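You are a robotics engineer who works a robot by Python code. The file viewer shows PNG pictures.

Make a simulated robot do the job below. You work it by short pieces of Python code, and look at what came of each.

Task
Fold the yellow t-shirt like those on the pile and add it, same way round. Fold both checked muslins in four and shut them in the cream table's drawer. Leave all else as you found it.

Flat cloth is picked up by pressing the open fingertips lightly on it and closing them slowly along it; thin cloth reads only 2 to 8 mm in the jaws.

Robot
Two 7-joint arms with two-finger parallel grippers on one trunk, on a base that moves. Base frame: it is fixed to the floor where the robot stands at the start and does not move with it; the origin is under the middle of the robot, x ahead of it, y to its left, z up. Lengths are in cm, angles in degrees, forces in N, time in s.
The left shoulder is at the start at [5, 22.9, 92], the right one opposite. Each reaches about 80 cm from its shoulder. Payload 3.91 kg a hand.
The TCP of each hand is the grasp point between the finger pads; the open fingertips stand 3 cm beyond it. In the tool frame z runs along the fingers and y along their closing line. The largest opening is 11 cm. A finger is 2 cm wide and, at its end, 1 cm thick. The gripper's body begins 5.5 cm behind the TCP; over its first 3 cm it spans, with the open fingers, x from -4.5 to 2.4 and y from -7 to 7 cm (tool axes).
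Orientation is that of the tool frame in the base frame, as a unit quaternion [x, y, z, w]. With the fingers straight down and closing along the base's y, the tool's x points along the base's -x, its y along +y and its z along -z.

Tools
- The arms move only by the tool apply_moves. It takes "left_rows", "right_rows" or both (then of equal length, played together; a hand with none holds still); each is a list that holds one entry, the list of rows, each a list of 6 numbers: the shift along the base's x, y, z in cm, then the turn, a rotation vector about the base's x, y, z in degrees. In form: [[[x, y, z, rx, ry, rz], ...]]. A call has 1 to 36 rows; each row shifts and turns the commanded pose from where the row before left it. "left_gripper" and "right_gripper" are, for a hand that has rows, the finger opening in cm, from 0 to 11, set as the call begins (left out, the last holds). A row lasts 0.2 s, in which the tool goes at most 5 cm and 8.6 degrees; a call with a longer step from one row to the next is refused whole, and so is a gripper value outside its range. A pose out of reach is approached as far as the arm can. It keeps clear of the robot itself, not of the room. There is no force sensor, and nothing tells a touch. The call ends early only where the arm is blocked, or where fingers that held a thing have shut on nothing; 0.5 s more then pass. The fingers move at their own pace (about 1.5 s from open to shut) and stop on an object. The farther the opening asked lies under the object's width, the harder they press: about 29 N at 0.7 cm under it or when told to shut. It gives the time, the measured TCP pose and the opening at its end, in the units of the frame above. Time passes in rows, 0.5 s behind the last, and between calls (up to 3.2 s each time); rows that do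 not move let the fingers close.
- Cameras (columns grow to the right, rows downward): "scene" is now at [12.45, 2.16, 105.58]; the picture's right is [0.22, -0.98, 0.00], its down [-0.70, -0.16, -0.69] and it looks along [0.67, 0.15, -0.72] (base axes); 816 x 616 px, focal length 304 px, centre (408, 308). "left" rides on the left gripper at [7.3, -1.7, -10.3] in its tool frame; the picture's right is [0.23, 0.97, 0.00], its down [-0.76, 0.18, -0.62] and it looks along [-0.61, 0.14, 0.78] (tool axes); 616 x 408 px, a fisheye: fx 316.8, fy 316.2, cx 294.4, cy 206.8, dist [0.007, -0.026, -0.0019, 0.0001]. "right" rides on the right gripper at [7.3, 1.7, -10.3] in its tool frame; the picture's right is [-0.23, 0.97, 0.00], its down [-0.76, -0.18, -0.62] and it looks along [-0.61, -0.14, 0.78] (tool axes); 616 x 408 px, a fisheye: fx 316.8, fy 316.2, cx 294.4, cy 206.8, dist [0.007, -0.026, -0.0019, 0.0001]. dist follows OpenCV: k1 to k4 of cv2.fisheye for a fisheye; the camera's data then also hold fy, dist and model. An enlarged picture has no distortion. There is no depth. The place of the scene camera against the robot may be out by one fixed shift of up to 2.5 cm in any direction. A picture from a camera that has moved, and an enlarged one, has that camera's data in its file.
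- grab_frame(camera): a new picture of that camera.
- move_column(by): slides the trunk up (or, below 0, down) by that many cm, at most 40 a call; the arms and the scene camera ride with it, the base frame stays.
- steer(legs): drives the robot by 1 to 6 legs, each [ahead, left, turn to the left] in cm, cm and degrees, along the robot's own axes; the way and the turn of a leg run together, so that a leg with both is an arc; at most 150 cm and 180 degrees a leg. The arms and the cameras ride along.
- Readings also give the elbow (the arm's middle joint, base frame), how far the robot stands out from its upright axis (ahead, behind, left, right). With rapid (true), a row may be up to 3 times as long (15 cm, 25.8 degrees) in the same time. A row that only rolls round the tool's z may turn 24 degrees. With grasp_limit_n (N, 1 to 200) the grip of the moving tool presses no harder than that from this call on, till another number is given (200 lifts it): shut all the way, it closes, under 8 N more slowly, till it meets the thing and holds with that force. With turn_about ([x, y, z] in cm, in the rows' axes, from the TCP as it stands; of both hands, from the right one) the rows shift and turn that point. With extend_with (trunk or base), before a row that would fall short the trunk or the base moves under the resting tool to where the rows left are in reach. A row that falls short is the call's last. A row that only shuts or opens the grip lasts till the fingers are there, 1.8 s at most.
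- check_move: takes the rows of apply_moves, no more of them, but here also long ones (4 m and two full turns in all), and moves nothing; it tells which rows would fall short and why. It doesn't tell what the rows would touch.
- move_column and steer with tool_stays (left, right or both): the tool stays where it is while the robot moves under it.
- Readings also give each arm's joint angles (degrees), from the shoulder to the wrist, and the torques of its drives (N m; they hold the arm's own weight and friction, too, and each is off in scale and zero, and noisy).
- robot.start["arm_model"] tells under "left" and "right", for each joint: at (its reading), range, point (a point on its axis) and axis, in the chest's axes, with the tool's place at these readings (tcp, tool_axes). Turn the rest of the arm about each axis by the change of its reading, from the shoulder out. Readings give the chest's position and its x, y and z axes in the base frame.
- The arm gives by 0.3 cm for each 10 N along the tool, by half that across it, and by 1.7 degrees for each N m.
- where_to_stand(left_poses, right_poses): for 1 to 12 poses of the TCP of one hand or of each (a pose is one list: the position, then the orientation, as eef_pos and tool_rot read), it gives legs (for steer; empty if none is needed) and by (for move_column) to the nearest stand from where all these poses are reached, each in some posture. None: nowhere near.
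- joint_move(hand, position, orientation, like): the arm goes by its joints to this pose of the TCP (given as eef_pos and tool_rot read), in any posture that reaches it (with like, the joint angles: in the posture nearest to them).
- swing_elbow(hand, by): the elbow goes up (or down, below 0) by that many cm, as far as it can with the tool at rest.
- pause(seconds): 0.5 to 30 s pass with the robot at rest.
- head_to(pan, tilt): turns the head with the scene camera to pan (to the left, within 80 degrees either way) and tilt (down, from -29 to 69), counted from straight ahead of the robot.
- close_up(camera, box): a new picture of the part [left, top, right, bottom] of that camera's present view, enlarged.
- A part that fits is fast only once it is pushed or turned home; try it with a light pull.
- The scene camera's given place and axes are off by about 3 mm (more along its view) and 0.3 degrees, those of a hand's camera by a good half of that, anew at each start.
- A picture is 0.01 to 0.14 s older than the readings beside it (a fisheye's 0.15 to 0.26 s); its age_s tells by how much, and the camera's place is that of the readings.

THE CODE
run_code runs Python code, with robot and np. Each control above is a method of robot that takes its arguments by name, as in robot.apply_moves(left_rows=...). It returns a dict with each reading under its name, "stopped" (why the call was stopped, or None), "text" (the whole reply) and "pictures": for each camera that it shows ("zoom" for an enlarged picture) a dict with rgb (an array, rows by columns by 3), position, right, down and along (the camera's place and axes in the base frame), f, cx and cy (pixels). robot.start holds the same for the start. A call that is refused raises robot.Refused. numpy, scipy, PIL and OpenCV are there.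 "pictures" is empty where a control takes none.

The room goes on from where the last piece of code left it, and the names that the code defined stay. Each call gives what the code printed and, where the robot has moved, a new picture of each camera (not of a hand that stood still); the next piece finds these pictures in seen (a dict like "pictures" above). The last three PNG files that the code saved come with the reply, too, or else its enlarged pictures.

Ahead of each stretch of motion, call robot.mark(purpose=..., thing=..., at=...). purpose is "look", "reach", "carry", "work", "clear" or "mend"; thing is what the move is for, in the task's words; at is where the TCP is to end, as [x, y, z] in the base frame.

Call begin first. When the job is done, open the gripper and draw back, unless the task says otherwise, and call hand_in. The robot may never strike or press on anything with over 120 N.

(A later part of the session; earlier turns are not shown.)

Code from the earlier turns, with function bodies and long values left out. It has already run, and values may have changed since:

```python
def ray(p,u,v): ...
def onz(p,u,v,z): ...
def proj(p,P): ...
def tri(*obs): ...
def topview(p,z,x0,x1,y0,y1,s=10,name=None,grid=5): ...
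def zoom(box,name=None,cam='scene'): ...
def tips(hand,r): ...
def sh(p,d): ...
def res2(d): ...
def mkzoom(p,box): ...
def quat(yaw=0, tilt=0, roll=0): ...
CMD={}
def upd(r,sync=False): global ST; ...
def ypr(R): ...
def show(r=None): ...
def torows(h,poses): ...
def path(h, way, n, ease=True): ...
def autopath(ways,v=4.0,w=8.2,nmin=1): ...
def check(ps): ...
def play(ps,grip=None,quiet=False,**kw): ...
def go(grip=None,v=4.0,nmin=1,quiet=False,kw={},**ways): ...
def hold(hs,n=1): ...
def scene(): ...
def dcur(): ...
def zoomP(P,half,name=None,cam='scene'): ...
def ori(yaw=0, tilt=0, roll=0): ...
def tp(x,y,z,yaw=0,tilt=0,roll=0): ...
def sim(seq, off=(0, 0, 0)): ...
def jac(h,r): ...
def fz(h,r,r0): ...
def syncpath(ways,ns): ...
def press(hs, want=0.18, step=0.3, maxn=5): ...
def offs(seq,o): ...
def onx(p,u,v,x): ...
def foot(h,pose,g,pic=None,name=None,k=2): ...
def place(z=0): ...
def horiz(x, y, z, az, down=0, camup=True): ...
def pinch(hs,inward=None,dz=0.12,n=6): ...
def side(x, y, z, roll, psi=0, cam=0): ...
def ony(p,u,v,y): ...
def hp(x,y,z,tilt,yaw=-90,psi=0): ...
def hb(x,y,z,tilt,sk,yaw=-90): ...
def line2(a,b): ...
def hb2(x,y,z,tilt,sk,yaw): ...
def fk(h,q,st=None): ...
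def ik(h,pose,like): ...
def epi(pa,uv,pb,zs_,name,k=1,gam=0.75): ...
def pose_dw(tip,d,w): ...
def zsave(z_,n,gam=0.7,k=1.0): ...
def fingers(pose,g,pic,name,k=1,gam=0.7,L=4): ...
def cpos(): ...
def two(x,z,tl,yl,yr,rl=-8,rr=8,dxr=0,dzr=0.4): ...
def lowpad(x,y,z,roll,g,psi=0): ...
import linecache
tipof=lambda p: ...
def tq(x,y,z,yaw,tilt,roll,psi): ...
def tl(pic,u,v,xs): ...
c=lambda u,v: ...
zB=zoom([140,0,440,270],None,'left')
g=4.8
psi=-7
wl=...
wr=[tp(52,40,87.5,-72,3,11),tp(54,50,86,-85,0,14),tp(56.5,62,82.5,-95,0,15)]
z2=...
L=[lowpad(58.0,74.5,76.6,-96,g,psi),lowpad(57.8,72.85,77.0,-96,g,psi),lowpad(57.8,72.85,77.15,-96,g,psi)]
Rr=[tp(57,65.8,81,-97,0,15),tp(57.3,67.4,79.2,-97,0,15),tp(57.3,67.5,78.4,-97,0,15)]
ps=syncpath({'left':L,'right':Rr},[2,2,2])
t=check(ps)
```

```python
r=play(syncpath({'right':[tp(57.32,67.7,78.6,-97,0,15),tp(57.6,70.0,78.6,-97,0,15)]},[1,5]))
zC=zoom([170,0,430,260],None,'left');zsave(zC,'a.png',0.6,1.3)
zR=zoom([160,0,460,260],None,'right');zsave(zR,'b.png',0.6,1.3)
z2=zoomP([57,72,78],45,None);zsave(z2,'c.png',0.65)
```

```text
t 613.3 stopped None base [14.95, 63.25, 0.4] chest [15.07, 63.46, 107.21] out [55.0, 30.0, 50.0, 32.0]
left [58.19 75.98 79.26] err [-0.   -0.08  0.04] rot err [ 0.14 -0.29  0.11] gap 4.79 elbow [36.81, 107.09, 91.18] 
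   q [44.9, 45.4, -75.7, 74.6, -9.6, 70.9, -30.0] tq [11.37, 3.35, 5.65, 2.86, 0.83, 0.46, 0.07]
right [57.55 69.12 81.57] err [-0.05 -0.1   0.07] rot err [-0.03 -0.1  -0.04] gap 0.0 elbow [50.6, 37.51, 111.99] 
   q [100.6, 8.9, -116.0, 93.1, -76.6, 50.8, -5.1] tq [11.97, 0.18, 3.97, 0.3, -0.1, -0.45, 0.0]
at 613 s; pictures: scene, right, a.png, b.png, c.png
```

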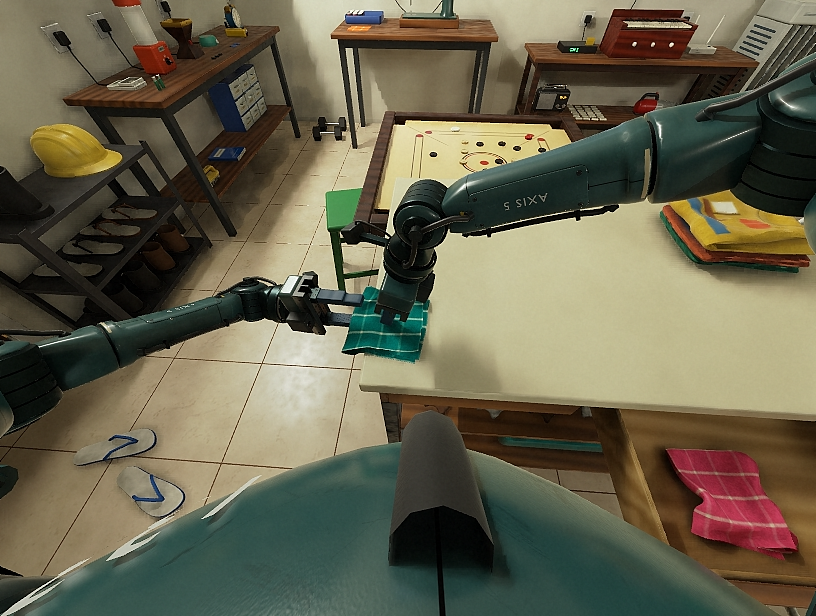

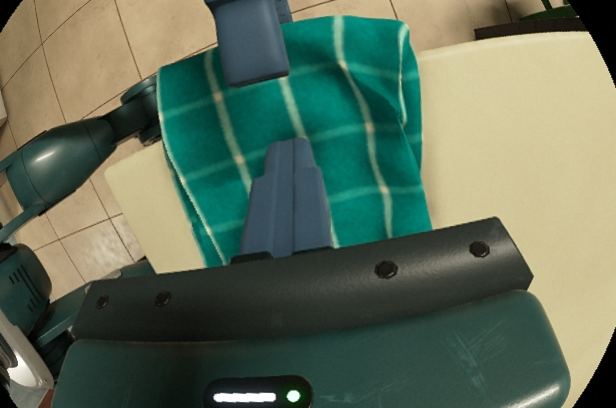

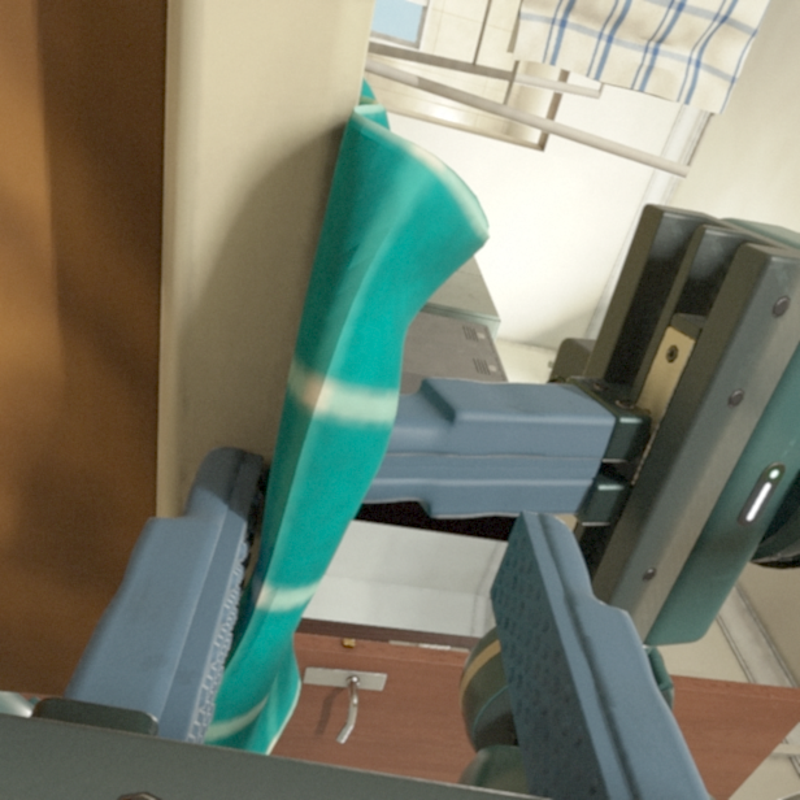

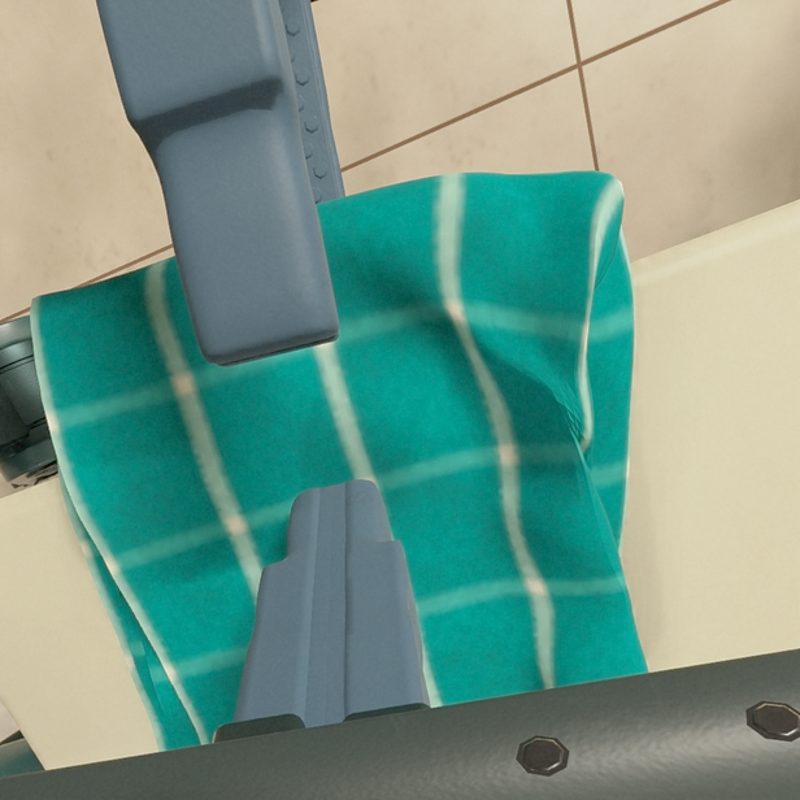

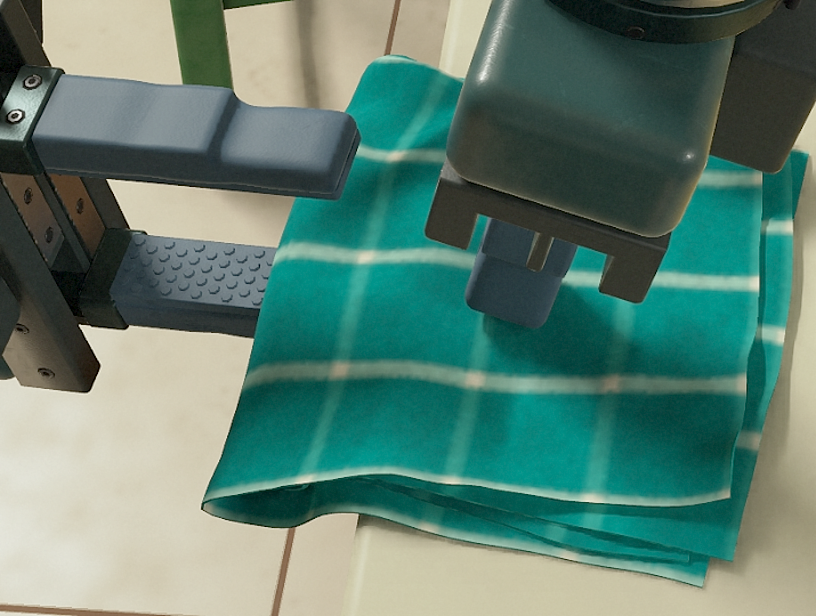

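```python
robot.mark(purpose='reach',thing='folded teal checked muslin',at=[58.2,75.8,78.0])
L=[side(57.8,73.0,79.2,-95,psi,180),side(57.8,72.85,78.3,-92,psi,180),side(57.8,72.85,78.1,-91,psi,180)]
Rr=[tp(57.66,70.5,78.6,-97,0,15)]*3
r=play(syncpath({'left':L,'right':Rr},[2,4,4]),grip={'left':0},grasp_limit_n=25)
zC=zoom([200,20,420,240],None,'left');zsave(zC,'a.png',0.55,1.3)
z2=zoomP([57,72,78],45,None);zsave(z2,'c.png',0.65)
```

```text
t 615.4 stopped None base [14.95, 63.25, 0.4] chest [15.07, 63.46, 107.21] out [55.0, 30.0, 50.0, 32.0]
left [58.2  75.72 78.12] err [ 0.03 -0.11  0.07] rot err [-0.07 -0.22 -0.3 ] gap 0.27 elbow [37.09, 107.1, 91.59] 
   q [46.4, 45.6, -77.3, 75.2, -13.0, 68.4, -28.5] tq [11.96, 4.01, 5.75, 2.92, 0.82, 0.42, 0.07]
right [57.5  69.62 81.55] err [-0.16 -0.1   0.05] rot err [ 0.13 -0.11 -0.04] gap 0.0 elbow [50.71, 38.0, 111.89] 
   q [100.4, 8.1, -115.8, 92.4, -76.6, 50.9, -4.9] tq [12.42, 0.55, 4.42, 0.44, -0.08, -0.48, 0.05]
at 615 s; pictures: scene, right, left, a.png, c.png
```

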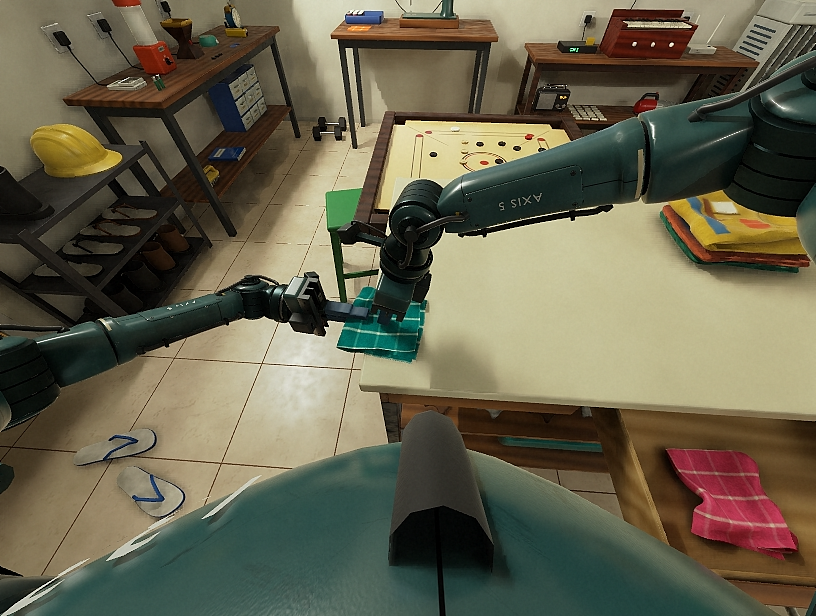

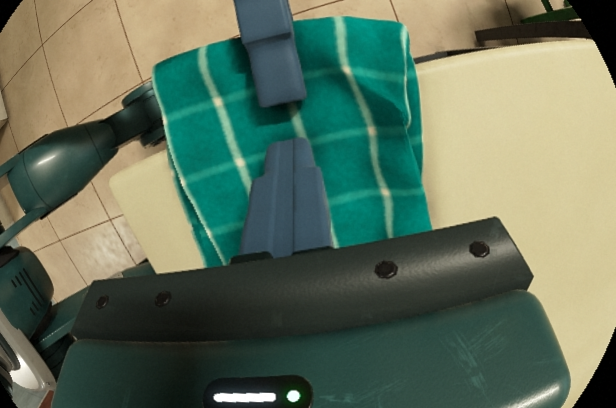

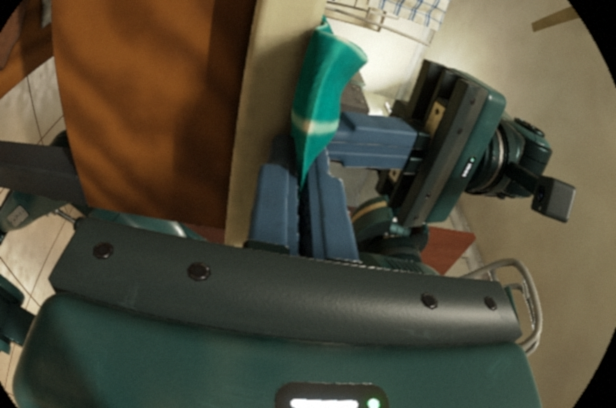

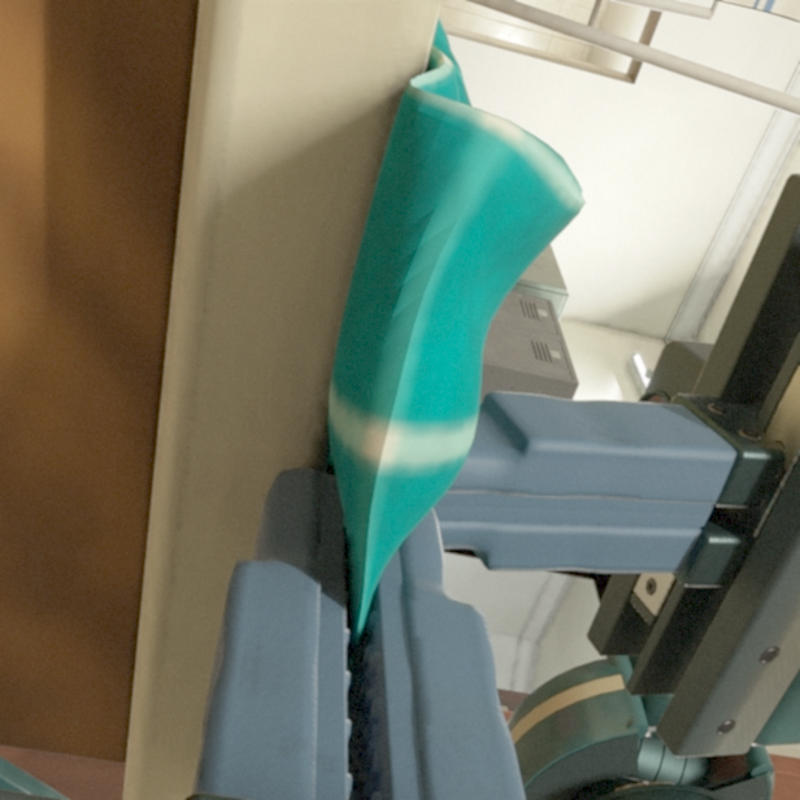

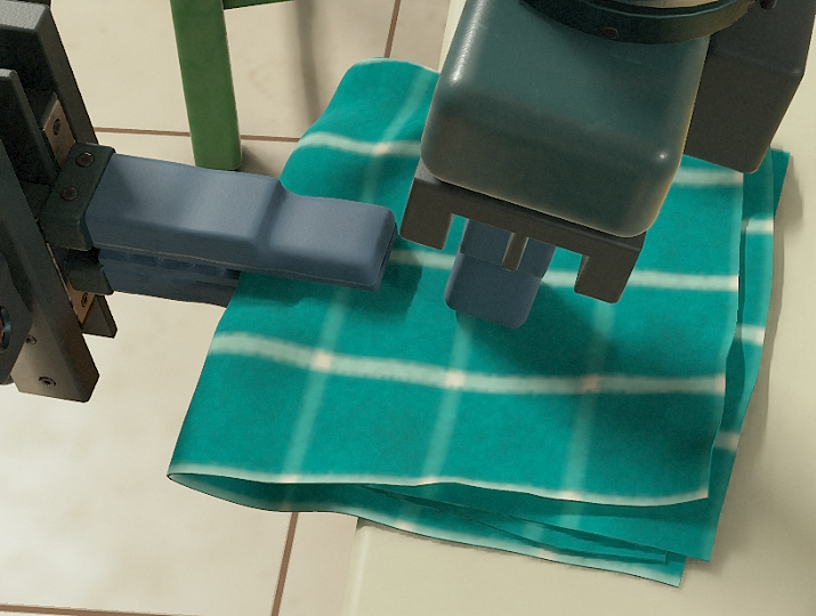

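```python
robot.mark(purpose='carry',thing='folded teal checked muslin',at=[56.2,72,92])
P=CMD['left']
L=[P,side(57.8,73.3,80.5,-78,psi,180),side(57.3,72.4,85,-52,-4,180),side(56.5,70.5,89.5,-28,0,180)]
Rr=[tp(57,67,83,-95,0,15),tp(54,52,87,-85,2,14),tp(49,36,88,-72,4,11),tp(44.5,23,88,-65,5,10)]
ps=syncpath({'left':L,'right':Rr},[3,4,4,4]);t=check(ps);print(t,{h:np.linalg.norm(np.array(torows(h,ps[h]))[:,:3],axis=1).max().round(1) for h in ps})
if t.startswith('every'):
    r=play(ps)
    z2=zoomP([56.5,69,84],60,None);zsave(z2,'a.png',0.6)
    zD=zoom([170,0,430,260],None,'left');zsave(zD,'c.png',0.6)
```

```text
every row is in reach {'left': np.float64(1.7), 'right': np.float64(4.6)}
t 618.9 stopped None base [14.94, 63.25, 0.4] chest [15.08, 63.47, 107.27] out [52.0, 30.0, 50.0, 59.0]
left [56.5  71.89 92.12] err [ 0.   -0.02 -0.03] rot err [0.46 0.06 0.22] gap 0.27 elbow [42.6, 107.1, 112.7] 
   q [104.8, 45.3, -104.6, 113.3, -69.3, 57.5, 61.8] tq [12.06, -0.27, 6.88, -0.9, 0.23, -0.48, 0.01]
right [44.05 22.42 90.86] err [-0.19 -0.06 -0.08] rot err [ 0.08 -0.36  0.2 ] gap 0.0 elbow [14.61, 10.51, 101.59] 
   q [129.3, 108.0, -116.9, 126.6, -85.2, 96.8, -92.2] tq [2.47, -6.26, 4.61, 1.88, 0.02, -0.34, 0.11]
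at 620 s; pictures: scene, right, left, a.png, c.png
```

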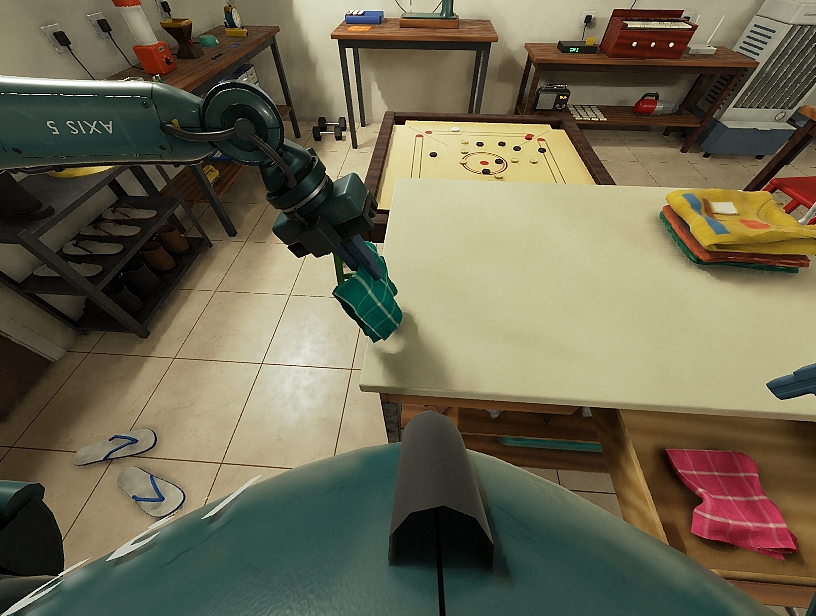

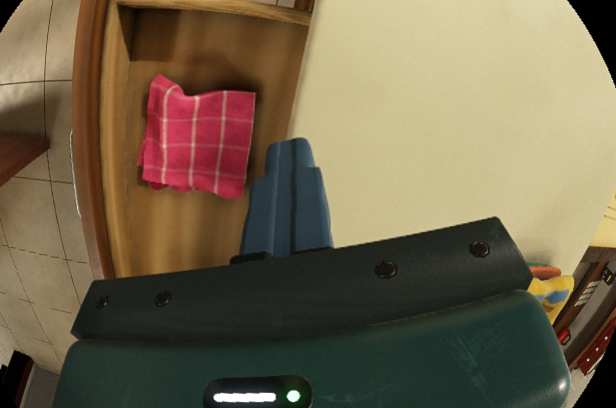

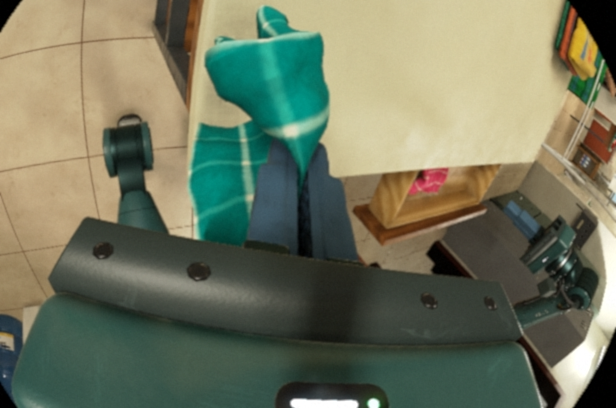

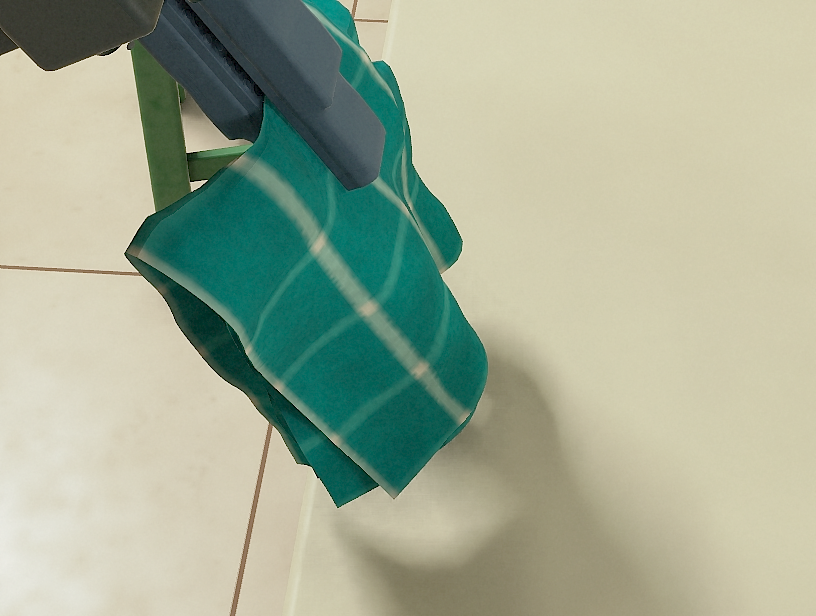

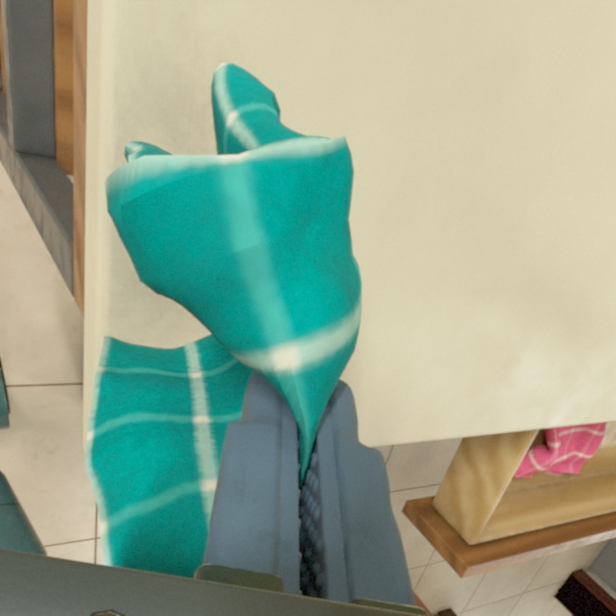

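```python
robot.mark(purpose='carry',thing='folded teal checked muslin',at=[36,16,94])
ps=autopath({'left':[side(55,65,90.8,-8,0,180),side(53.5,58,91,2,0,180)]},v=2.2)
t=check(ps);print(len(ps['left']),t)
if t.startswith('every'):
    r=play(ps)
    z2=zoomP([53.5,58,86],60,None);zsave(z2,'a.png',0.6)
    zD=zoom([170,0,430,260],None,'left');zsave(zD,'c.png',0.6)
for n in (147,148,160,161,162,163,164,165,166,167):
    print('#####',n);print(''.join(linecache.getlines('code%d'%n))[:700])
```

```text
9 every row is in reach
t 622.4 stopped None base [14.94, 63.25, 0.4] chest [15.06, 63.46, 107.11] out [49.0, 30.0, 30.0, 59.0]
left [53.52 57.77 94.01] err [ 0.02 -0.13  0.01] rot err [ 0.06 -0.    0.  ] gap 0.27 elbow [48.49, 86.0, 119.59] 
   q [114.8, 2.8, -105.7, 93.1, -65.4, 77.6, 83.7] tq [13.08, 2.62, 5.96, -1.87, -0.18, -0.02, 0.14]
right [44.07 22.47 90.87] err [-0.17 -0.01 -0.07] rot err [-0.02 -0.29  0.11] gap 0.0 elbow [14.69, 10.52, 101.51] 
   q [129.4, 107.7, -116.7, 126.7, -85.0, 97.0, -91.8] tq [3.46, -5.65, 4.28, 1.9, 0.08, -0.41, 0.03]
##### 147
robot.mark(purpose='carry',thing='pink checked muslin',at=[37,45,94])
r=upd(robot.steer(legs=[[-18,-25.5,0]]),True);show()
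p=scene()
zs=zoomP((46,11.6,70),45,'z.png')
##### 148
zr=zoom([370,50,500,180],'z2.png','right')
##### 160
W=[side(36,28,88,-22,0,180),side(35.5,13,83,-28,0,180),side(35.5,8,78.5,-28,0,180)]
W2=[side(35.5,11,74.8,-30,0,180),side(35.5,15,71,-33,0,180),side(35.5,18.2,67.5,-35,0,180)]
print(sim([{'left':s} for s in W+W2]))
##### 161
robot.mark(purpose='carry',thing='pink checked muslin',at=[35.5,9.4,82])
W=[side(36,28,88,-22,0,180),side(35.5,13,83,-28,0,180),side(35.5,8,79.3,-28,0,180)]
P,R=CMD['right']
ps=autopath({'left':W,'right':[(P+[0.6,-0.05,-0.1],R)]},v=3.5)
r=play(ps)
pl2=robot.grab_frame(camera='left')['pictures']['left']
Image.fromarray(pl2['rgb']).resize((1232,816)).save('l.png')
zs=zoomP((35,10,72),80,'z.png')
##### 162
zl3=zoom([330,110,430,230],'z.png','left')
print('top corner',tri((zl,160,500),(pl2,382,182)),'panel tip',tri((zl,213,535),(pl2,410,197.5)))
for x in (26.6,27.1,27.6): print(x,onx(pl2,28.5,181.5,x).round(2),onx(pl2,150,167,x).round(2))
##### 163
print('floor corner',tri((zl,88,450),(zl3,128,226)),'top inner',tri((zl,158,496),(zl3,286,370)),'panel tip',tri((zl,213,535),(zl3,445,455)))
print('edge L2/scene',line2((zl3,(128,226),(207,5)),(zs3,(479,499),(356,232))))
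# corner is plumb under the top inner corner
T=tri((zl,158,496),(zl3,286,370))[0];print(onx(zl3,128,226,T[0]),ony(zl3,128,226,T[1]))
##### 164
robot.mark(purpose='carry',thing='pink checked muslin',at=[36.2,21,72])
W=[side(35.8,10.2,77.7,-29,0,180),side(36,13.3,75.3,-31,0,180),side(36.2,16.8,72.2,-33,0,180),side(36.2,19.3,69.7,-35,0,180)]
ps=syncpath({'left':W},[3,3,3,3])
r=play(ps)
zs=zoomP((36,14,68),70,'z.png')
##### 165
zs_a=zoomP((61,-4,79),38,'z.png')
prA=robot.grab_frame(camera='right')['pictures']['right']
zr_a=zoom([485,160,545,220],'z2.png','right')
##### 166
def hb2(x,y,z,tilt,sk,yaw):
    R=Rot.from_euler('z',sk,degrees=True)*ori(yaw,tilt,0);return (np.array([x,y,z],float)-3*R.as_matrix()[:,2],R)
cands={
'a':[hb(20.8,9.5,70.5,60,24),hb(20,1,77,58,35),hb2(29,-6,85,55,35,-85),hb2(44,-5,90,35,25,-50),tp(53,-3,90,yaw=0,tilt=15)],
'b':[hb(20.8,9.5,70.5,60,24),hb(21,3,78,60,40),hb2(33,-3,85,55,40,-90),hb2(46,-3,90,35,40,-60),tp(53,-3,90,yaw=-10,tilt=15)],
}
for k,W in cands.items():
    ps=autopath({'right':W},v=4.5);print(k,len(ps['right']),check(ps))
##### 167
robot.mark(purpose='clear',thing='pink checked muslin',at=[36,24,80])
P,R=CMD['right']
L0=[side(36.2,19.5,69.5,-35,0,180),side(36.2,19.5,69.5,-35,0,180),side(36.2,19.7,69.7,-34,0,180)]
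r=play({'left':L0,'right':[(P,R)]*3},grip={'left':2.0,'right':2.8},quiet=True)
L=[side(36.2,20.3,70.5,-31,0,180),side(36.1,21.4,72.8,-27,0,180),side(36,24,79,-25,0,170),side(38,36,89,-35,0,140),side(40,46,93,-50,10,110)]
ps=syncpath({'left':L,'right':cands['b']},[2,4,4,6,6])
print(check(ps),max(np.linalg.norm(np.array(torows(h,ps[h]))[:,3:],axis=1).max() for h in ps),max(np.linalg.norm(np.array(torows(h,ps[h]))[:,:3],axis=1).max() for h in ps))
at 624 s; pictures: scene, left, a.png, c.png
```

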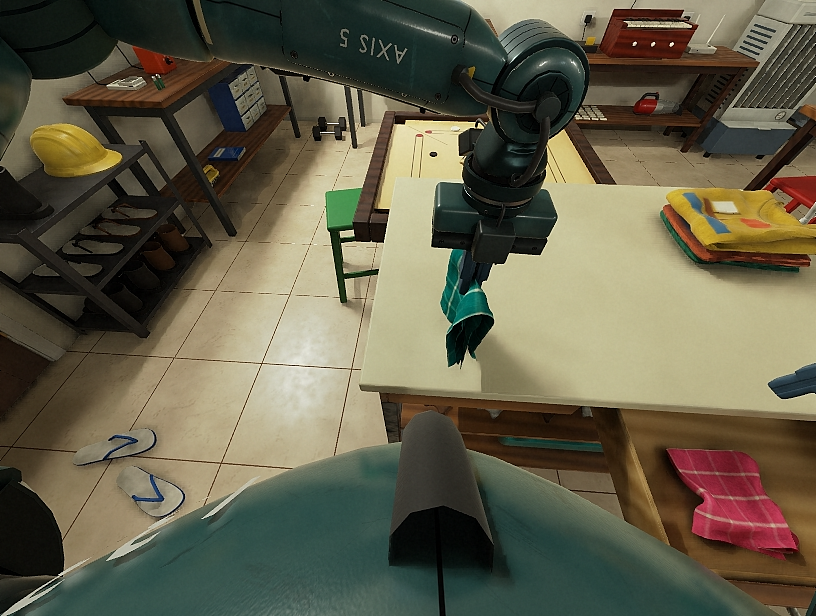

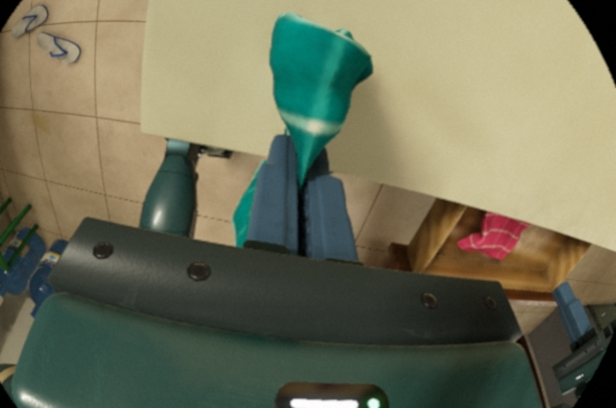

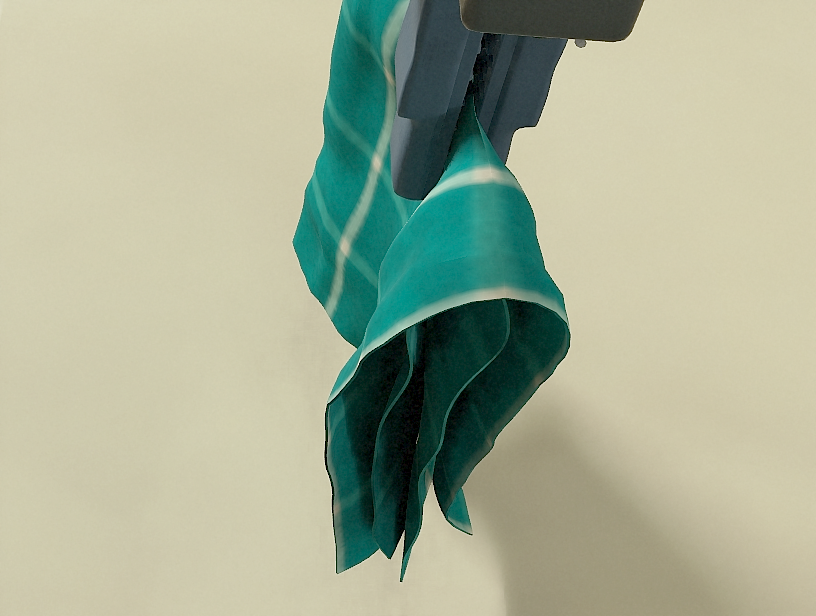

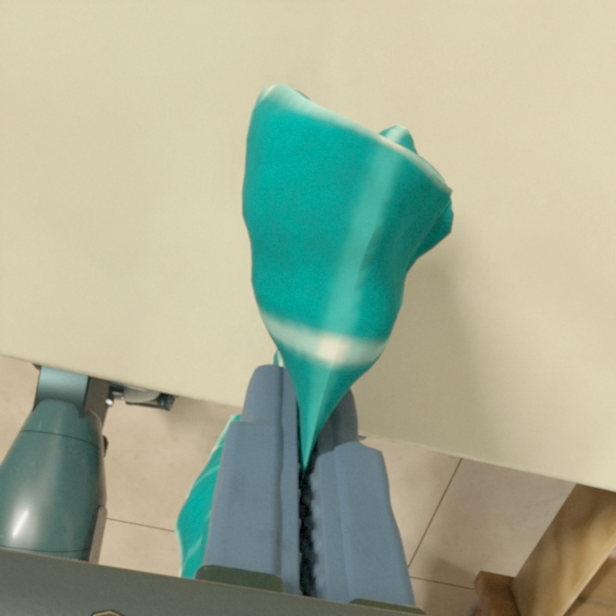

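```python
robot.mark(purpose='carry',thing='folded teal checked muslin',at=[36.5,17,94])
r=upd(robot.steer(legs=[[-17.2,-12,0],[-0.3,-28.5,0]]),True);show()
p=scene()
zs=zoomP((36,8,68),95,None);zsave(zs,'a.png',0.7)
topview(zs,67.7,22,50,-14,36,20,'b.png',grid=2)
```

```text
t 628.5 stopped None base [-2.58, 23.78, 0.3] chest [-2.27, 23.24, 107.11] out [49.0, 30.0, 30.0, 59.0]
left [36.19 17.75 93.99] err [0. 0. 0.] rot err [0. 0. 0.] gap 0.27 elbow [31.01, 45.81, 119.6] 
   q [114.8, 2.7, -105.8, 93.0, -65.3, 77.9, 83.7] tq [12.91, 2.7, 5.9, -2.0, -0.08, 0.0, 0.01]
right [ 26.99 -17.65  90.89] err [0. 0. 0.] rot err [0. 0. 0.] gap 0.0 elbow [-2.4, -29.81, 101.51] 
   q [129.4, 107.6, -116.8, 126.6, -85.0, 96.9, -91.9] tq [3.27, -6.25, 3.91, 2.2, -0.05, -0.32, 0.13]
at 629 s; pictures: scene, right, left, a.png, b.png
```

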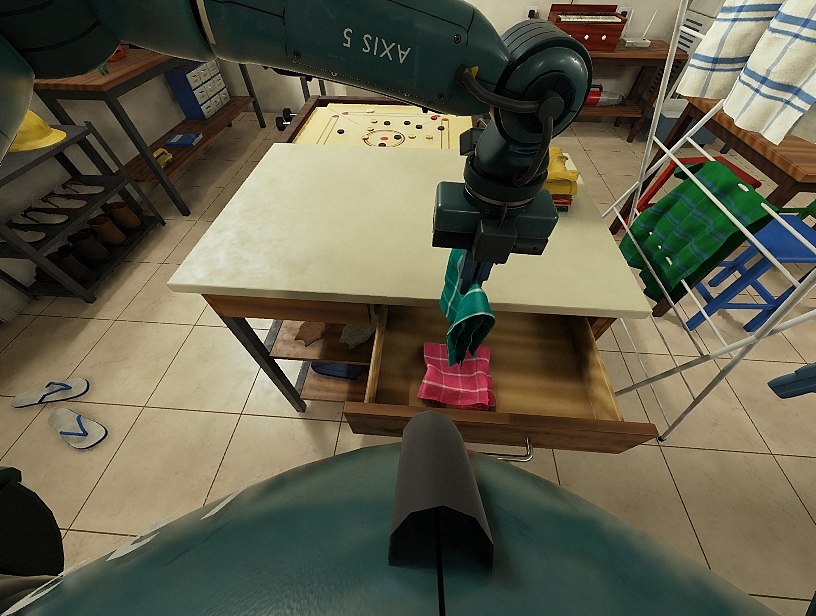

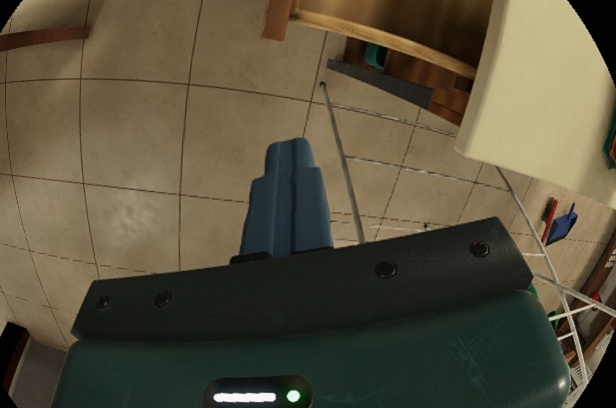

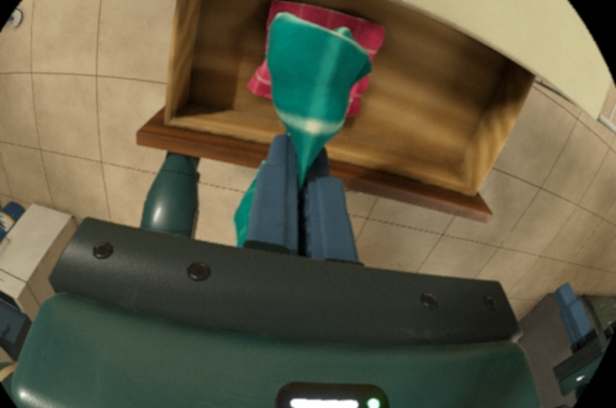

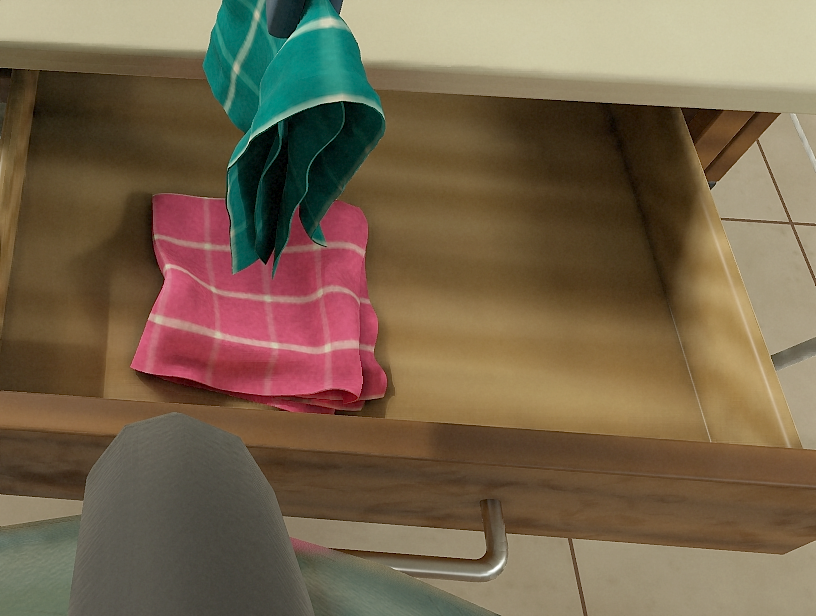

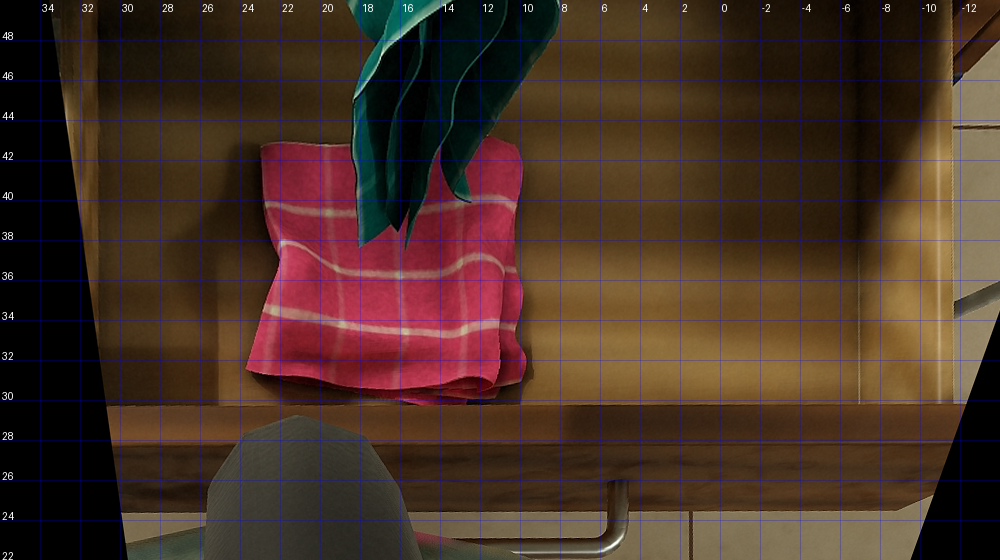

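```python
def sd(x,y,z,roll,tilt=3,psi=0):
    return tq(x,y,z,180,tilt,roll,psi)
robot.mark(purpose='carry',thing='folded teal checked muslin',at=[36.1,-1.6,82.2])
W=[sd(36.2,8,89.5,-10),sd(36.3,0,85,-18),sd(36.3,-2.6,79.4,-20)]
W2=[sd(36.3,-1.6,77.2,-23),sd(36.3,0.8,74.8,-28),sd(36.3,3.4,72,-33),sd(36.3,5.3,69.6,-38)]
ps=autopath({'left':W},v=2.6);t=check({'left':ps['left']+W2});print(len(ps['left']),t)
if t.startswith('every'):
    r=play(ps)
    zs=zoomP((36,-1,72),62,None);zsave(zs,'a.png',0.65)
```

```text
13 every row is in reach
t 632.6 stopped None base [-2.57, 23.76, 0.3] chest [-2.28, 23.19, 107.11] out [48.0, 30.0, 30.0, 59.0]
left [36.16 -1.65 82.2 ] err [ 0.02 -0.07 -0.02] rot err [ 0.19 -0.05 -0.17] gap 0.27 elbow [30.8, 33.2, 108.9] 
   q [95.0, -21.5, -110.0, 66.9, -78.4, 52.0, 86.4] tq [13.34, 1.49, 6.05, -1.16, -0.08, -0.31, 0.12]
right [ 26.98 -17.69  90.88] err [-0.01 -0.04 -0.01] rot err [0. 0. 0.] gap 0.0 elbow [-2.4, -29.81, 101.51] 
   q [129.4, 107.6, -116.8, 126.6, -85.0, 96.9, -91.9] tq [4.07, -5.74, 4.06, 1.62, -0.03, -0.33, 0.11]
at 633 s; pictures: scene, left, a.png
```

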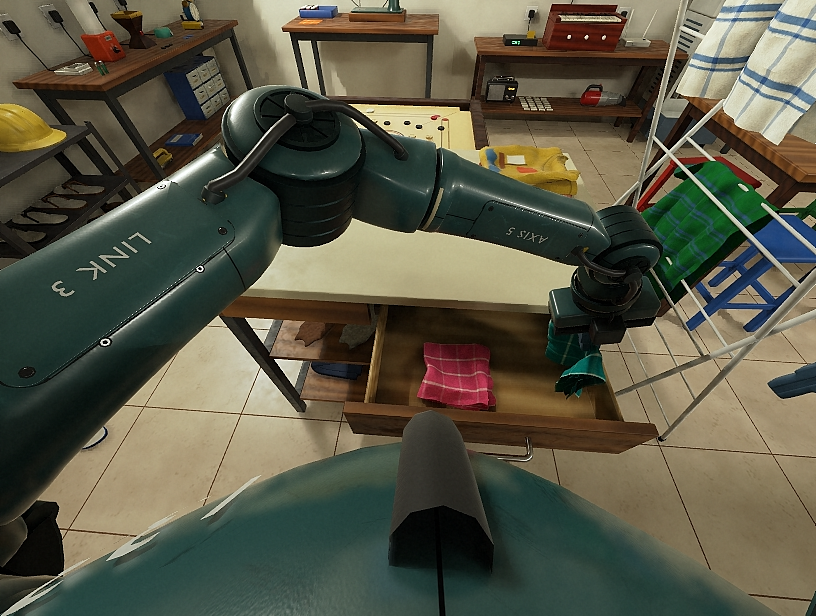

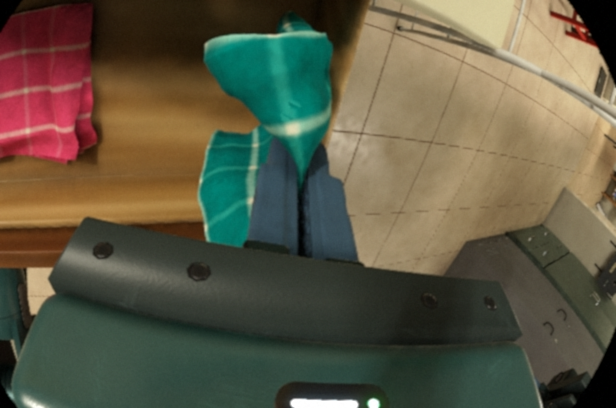

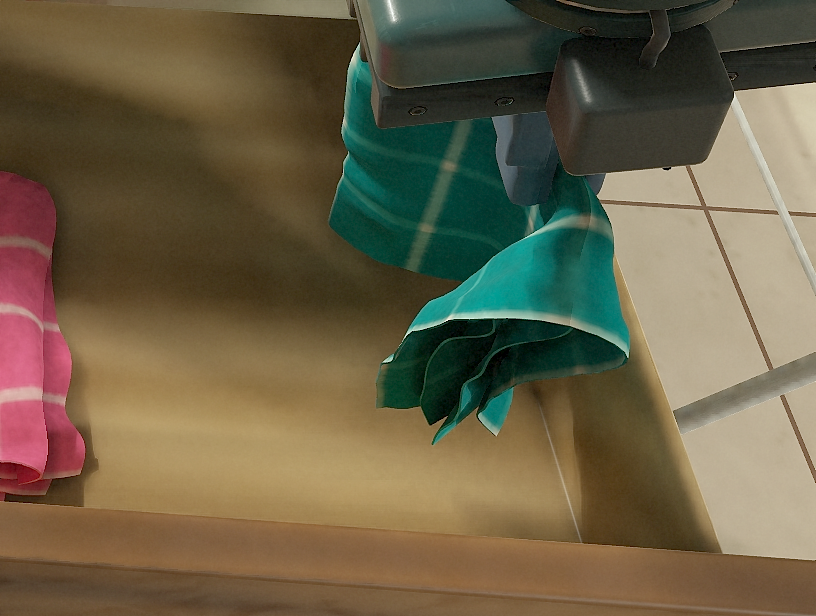

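```python
robot.mark(purpose='carry',thing='folded teal checked muslin',at=[36.1,7.6,72])
W=[sd(36.3,-2.1,77.9,-24),sd(36.3,0.4,76.5,-30),sd(36.3,3.0,74.2,-35)]
r=play(syncpath({'left':W},[2,3,3]))
zs=zoomP((36,0,71),62,None);zsave(zs,'a.png',0.6)
zD=zoom([150,0,450,300],None,'left');zsave(zD,'c.png',0.55)
```

```text
t 634.6 stopped None base [-2.57, 23.76, 0.3] chest [-2.26, 23.19, 107.2] out [48.0, 30.0, 30.0, 59.0]
left [36.12  4.72 76.69] err [-0.02  0.    0.04] rot err [-0.06  0.25  0.05] gap 0.27 elbow [33.38, 41.98, 106.59] 
   q [90.6, -4.7, -118.8, 86.8, -94.3, 26.4, 96.7] tq [13.41, -0.22, 6.65, -0.63, -0.05, -0.52, 0.0]
right [ 26.98 -17.69  90.87] err [-0.01 -0.04 -0.02] rot err [0. 0. 0.] gap 0.0 elbow [-2.39, -29.81, 101.59] 
   q [129.3, 107.7, -116.9, 126.6, -85.1, 96.8, -91.9] tq [3.38, -5.8, 3.98, 1.96, 0.03, -0.39, 0.1]
at 635 s; pictures: scene, left, a.png, c.png
```

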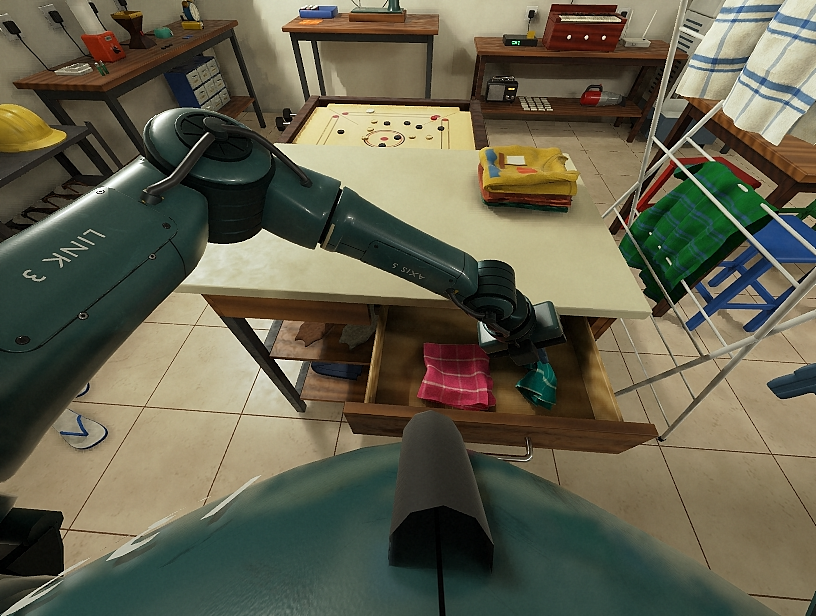

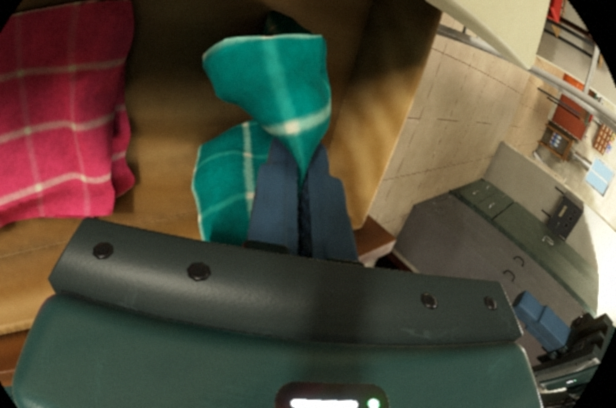

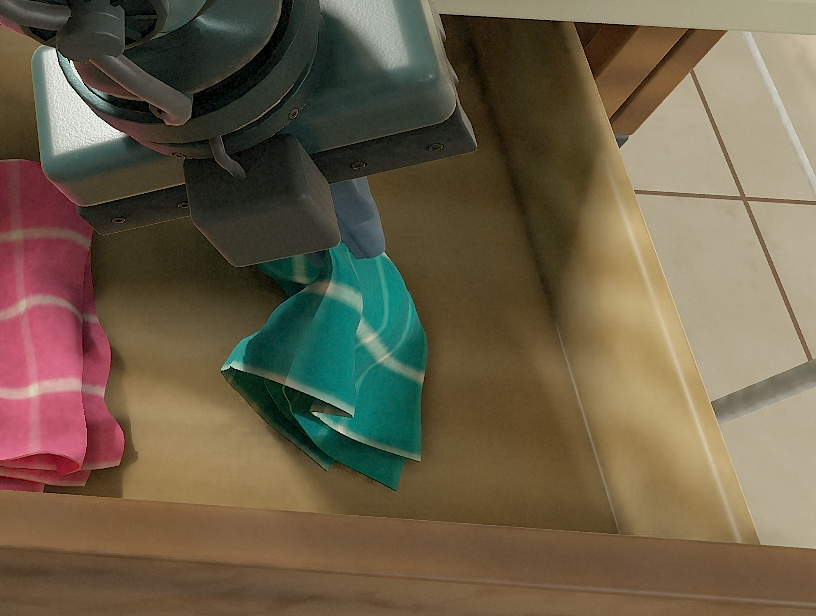

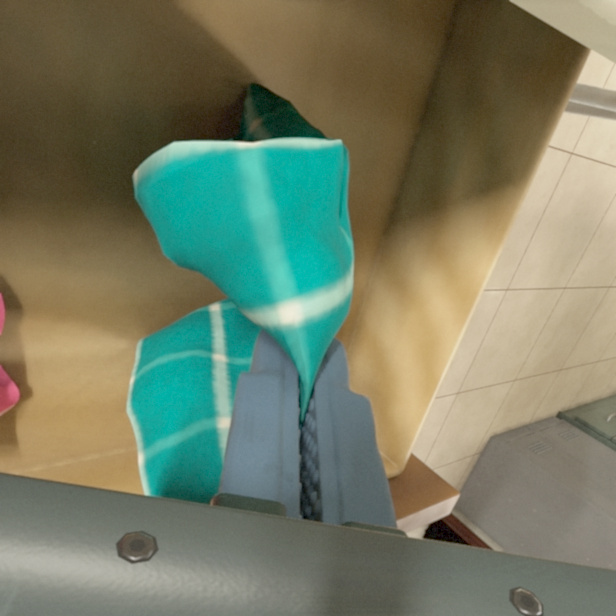

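```python
W=[sd(36.3,5.0,72.0,-39),sd(36.3,6.3,69.5,-43)]
r=play(syncpath({'left':W},[3,3]))
zs=zoomP((36,2,70),62,None);zsave(zs,'a.png',0.6)
zD=zoom([130,0,450,320],None,'left');zsave(zD,'c.png',0.55)
```

```text
t 636.3 stopped None base [-2.57, 23.76, 0.3] chest [-2.25, 23.21, 107.2] out [48.0, 30.0, 30.0, 59.0]
left [36.1   8.38 71.72] err [-0.04  0.04  0.03] rot err [ 0.03 -0.01  0.18] gap 0.27 elbow [33.2, 46.69, 101.62] 
   q [81.6, 3.8, -121.4, 89.3, -111.7, 15.7, 102.0] tq [13.39, -0.57, 6.58, 0.97, -0.2, -0.6, 0.08]
right [ 26.99 -17.68  90.89] err [ 0.   -0.03  0.  ] rot err [0. 0. 0.] gap 0.0 elbow [-2.39, -29.81, 101.59] 
   q [129.3, 107.7, -116.9, 126.6, -85.1, 96.8, -91.9] tq [3.1, -6.0, 4.16, 1.33, 0.01, -0.42, 0.09]
at 636 s; pictures: scene, left, a.png, c.png
```

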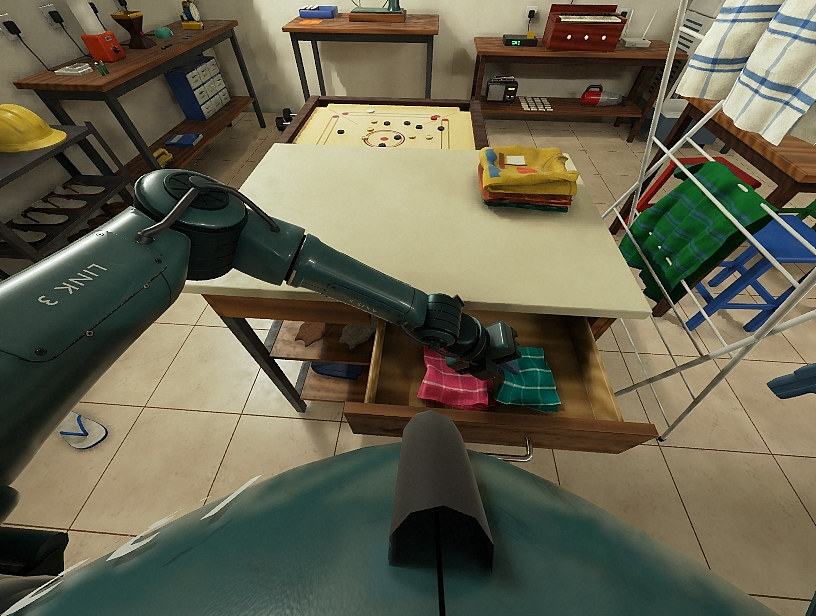

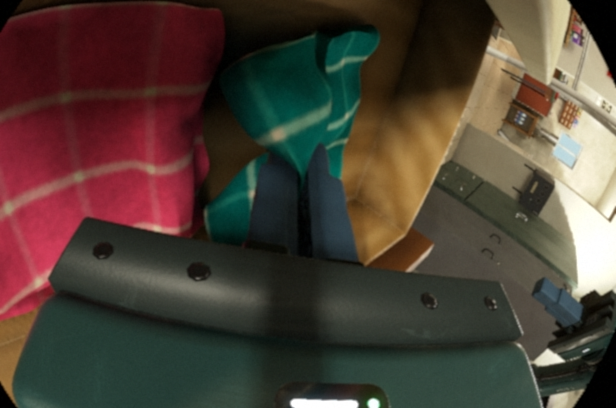

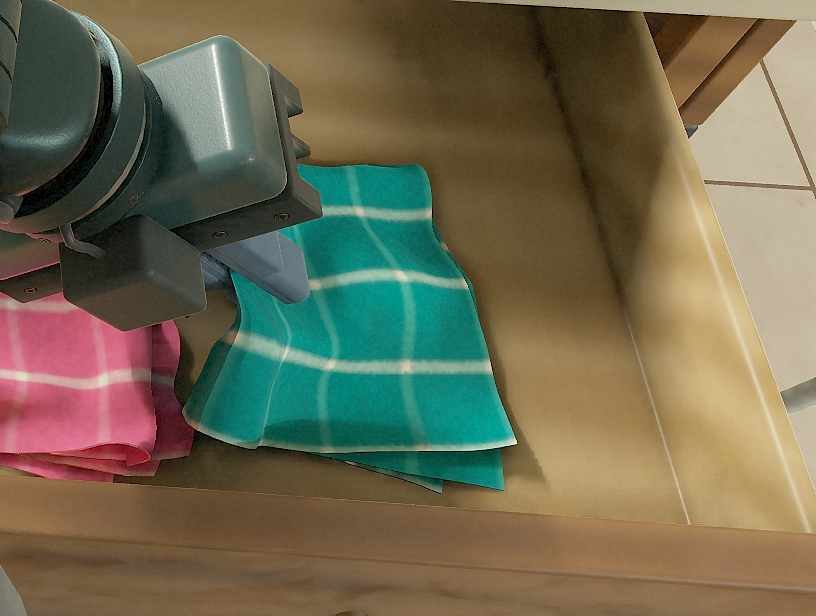

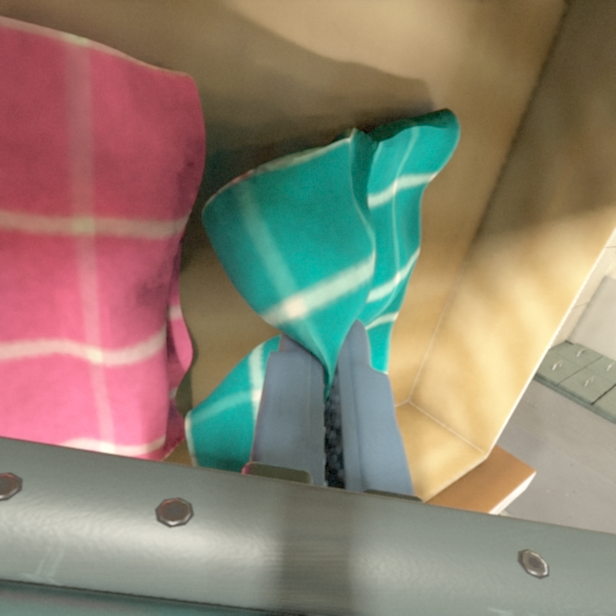

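```python
robot.mark(purpose='clear',thing='folded teal checked muslin',at=[35,20,83])
W=[sd(36.3,6.4,69.6,-43),sd(36.3,8.2,70.0,-43),sd(36.3,11.2,71.0,-42),sd(36.0,15,74.5,-36),sd(35,18.5,80.5,-28)]
ps=syncpath({'left':W},[3,3,2,2,3]);t=check(ps);print(t)
if t.startswith('every'):
    r=play(ps,grip={'left':2.2})
    zs=zoomP((36,6,68),70,None);zsave(zs,'a.png',0.6)
    topview(zs,68.0,24,48,-10,28,26,'b.png',grid=2)
    zD=zoom([200,0,520,320],None,'left');zsave(zD,'c.png',0.55)
```

```text
every row is in reach
t 639.9 stopped None base [-2.58, 23.76, 0.3] chest [-2.26, 23.2, 107.07] out [47.0, 30.0, 37.0, 59.0]
left [34.82 19.86 83.14] err [-0.02 -0.05 -0.01] rot err [-0.02  0.09  0.17] gap 2.18 elbow [31.31, 54.02, 116.1] 
   q [109.6, 17.5, -124.7, 114.4, -87.8, 28.9, 93.3] tq [12.41, 0.22, 5.64, -1.04, -0.06, -0.5, 0.03]
right [ 26.99 -17.69  90.9 ] err [ 0.   -0.04  0.01] rot err [0. 0. 0.] gap 0.0 elbow [-2.39, -29.81, 101.59] 
   q [129.1, 107.5, -116.4, 126.5, -84.9, 96.9, -91.8] tq [3.51, -6.35, 4.03, 1.56, -0.05, -0.38, 0.11]
at 640 s; pictures: scene, left, a.png, b.png, c.png
```

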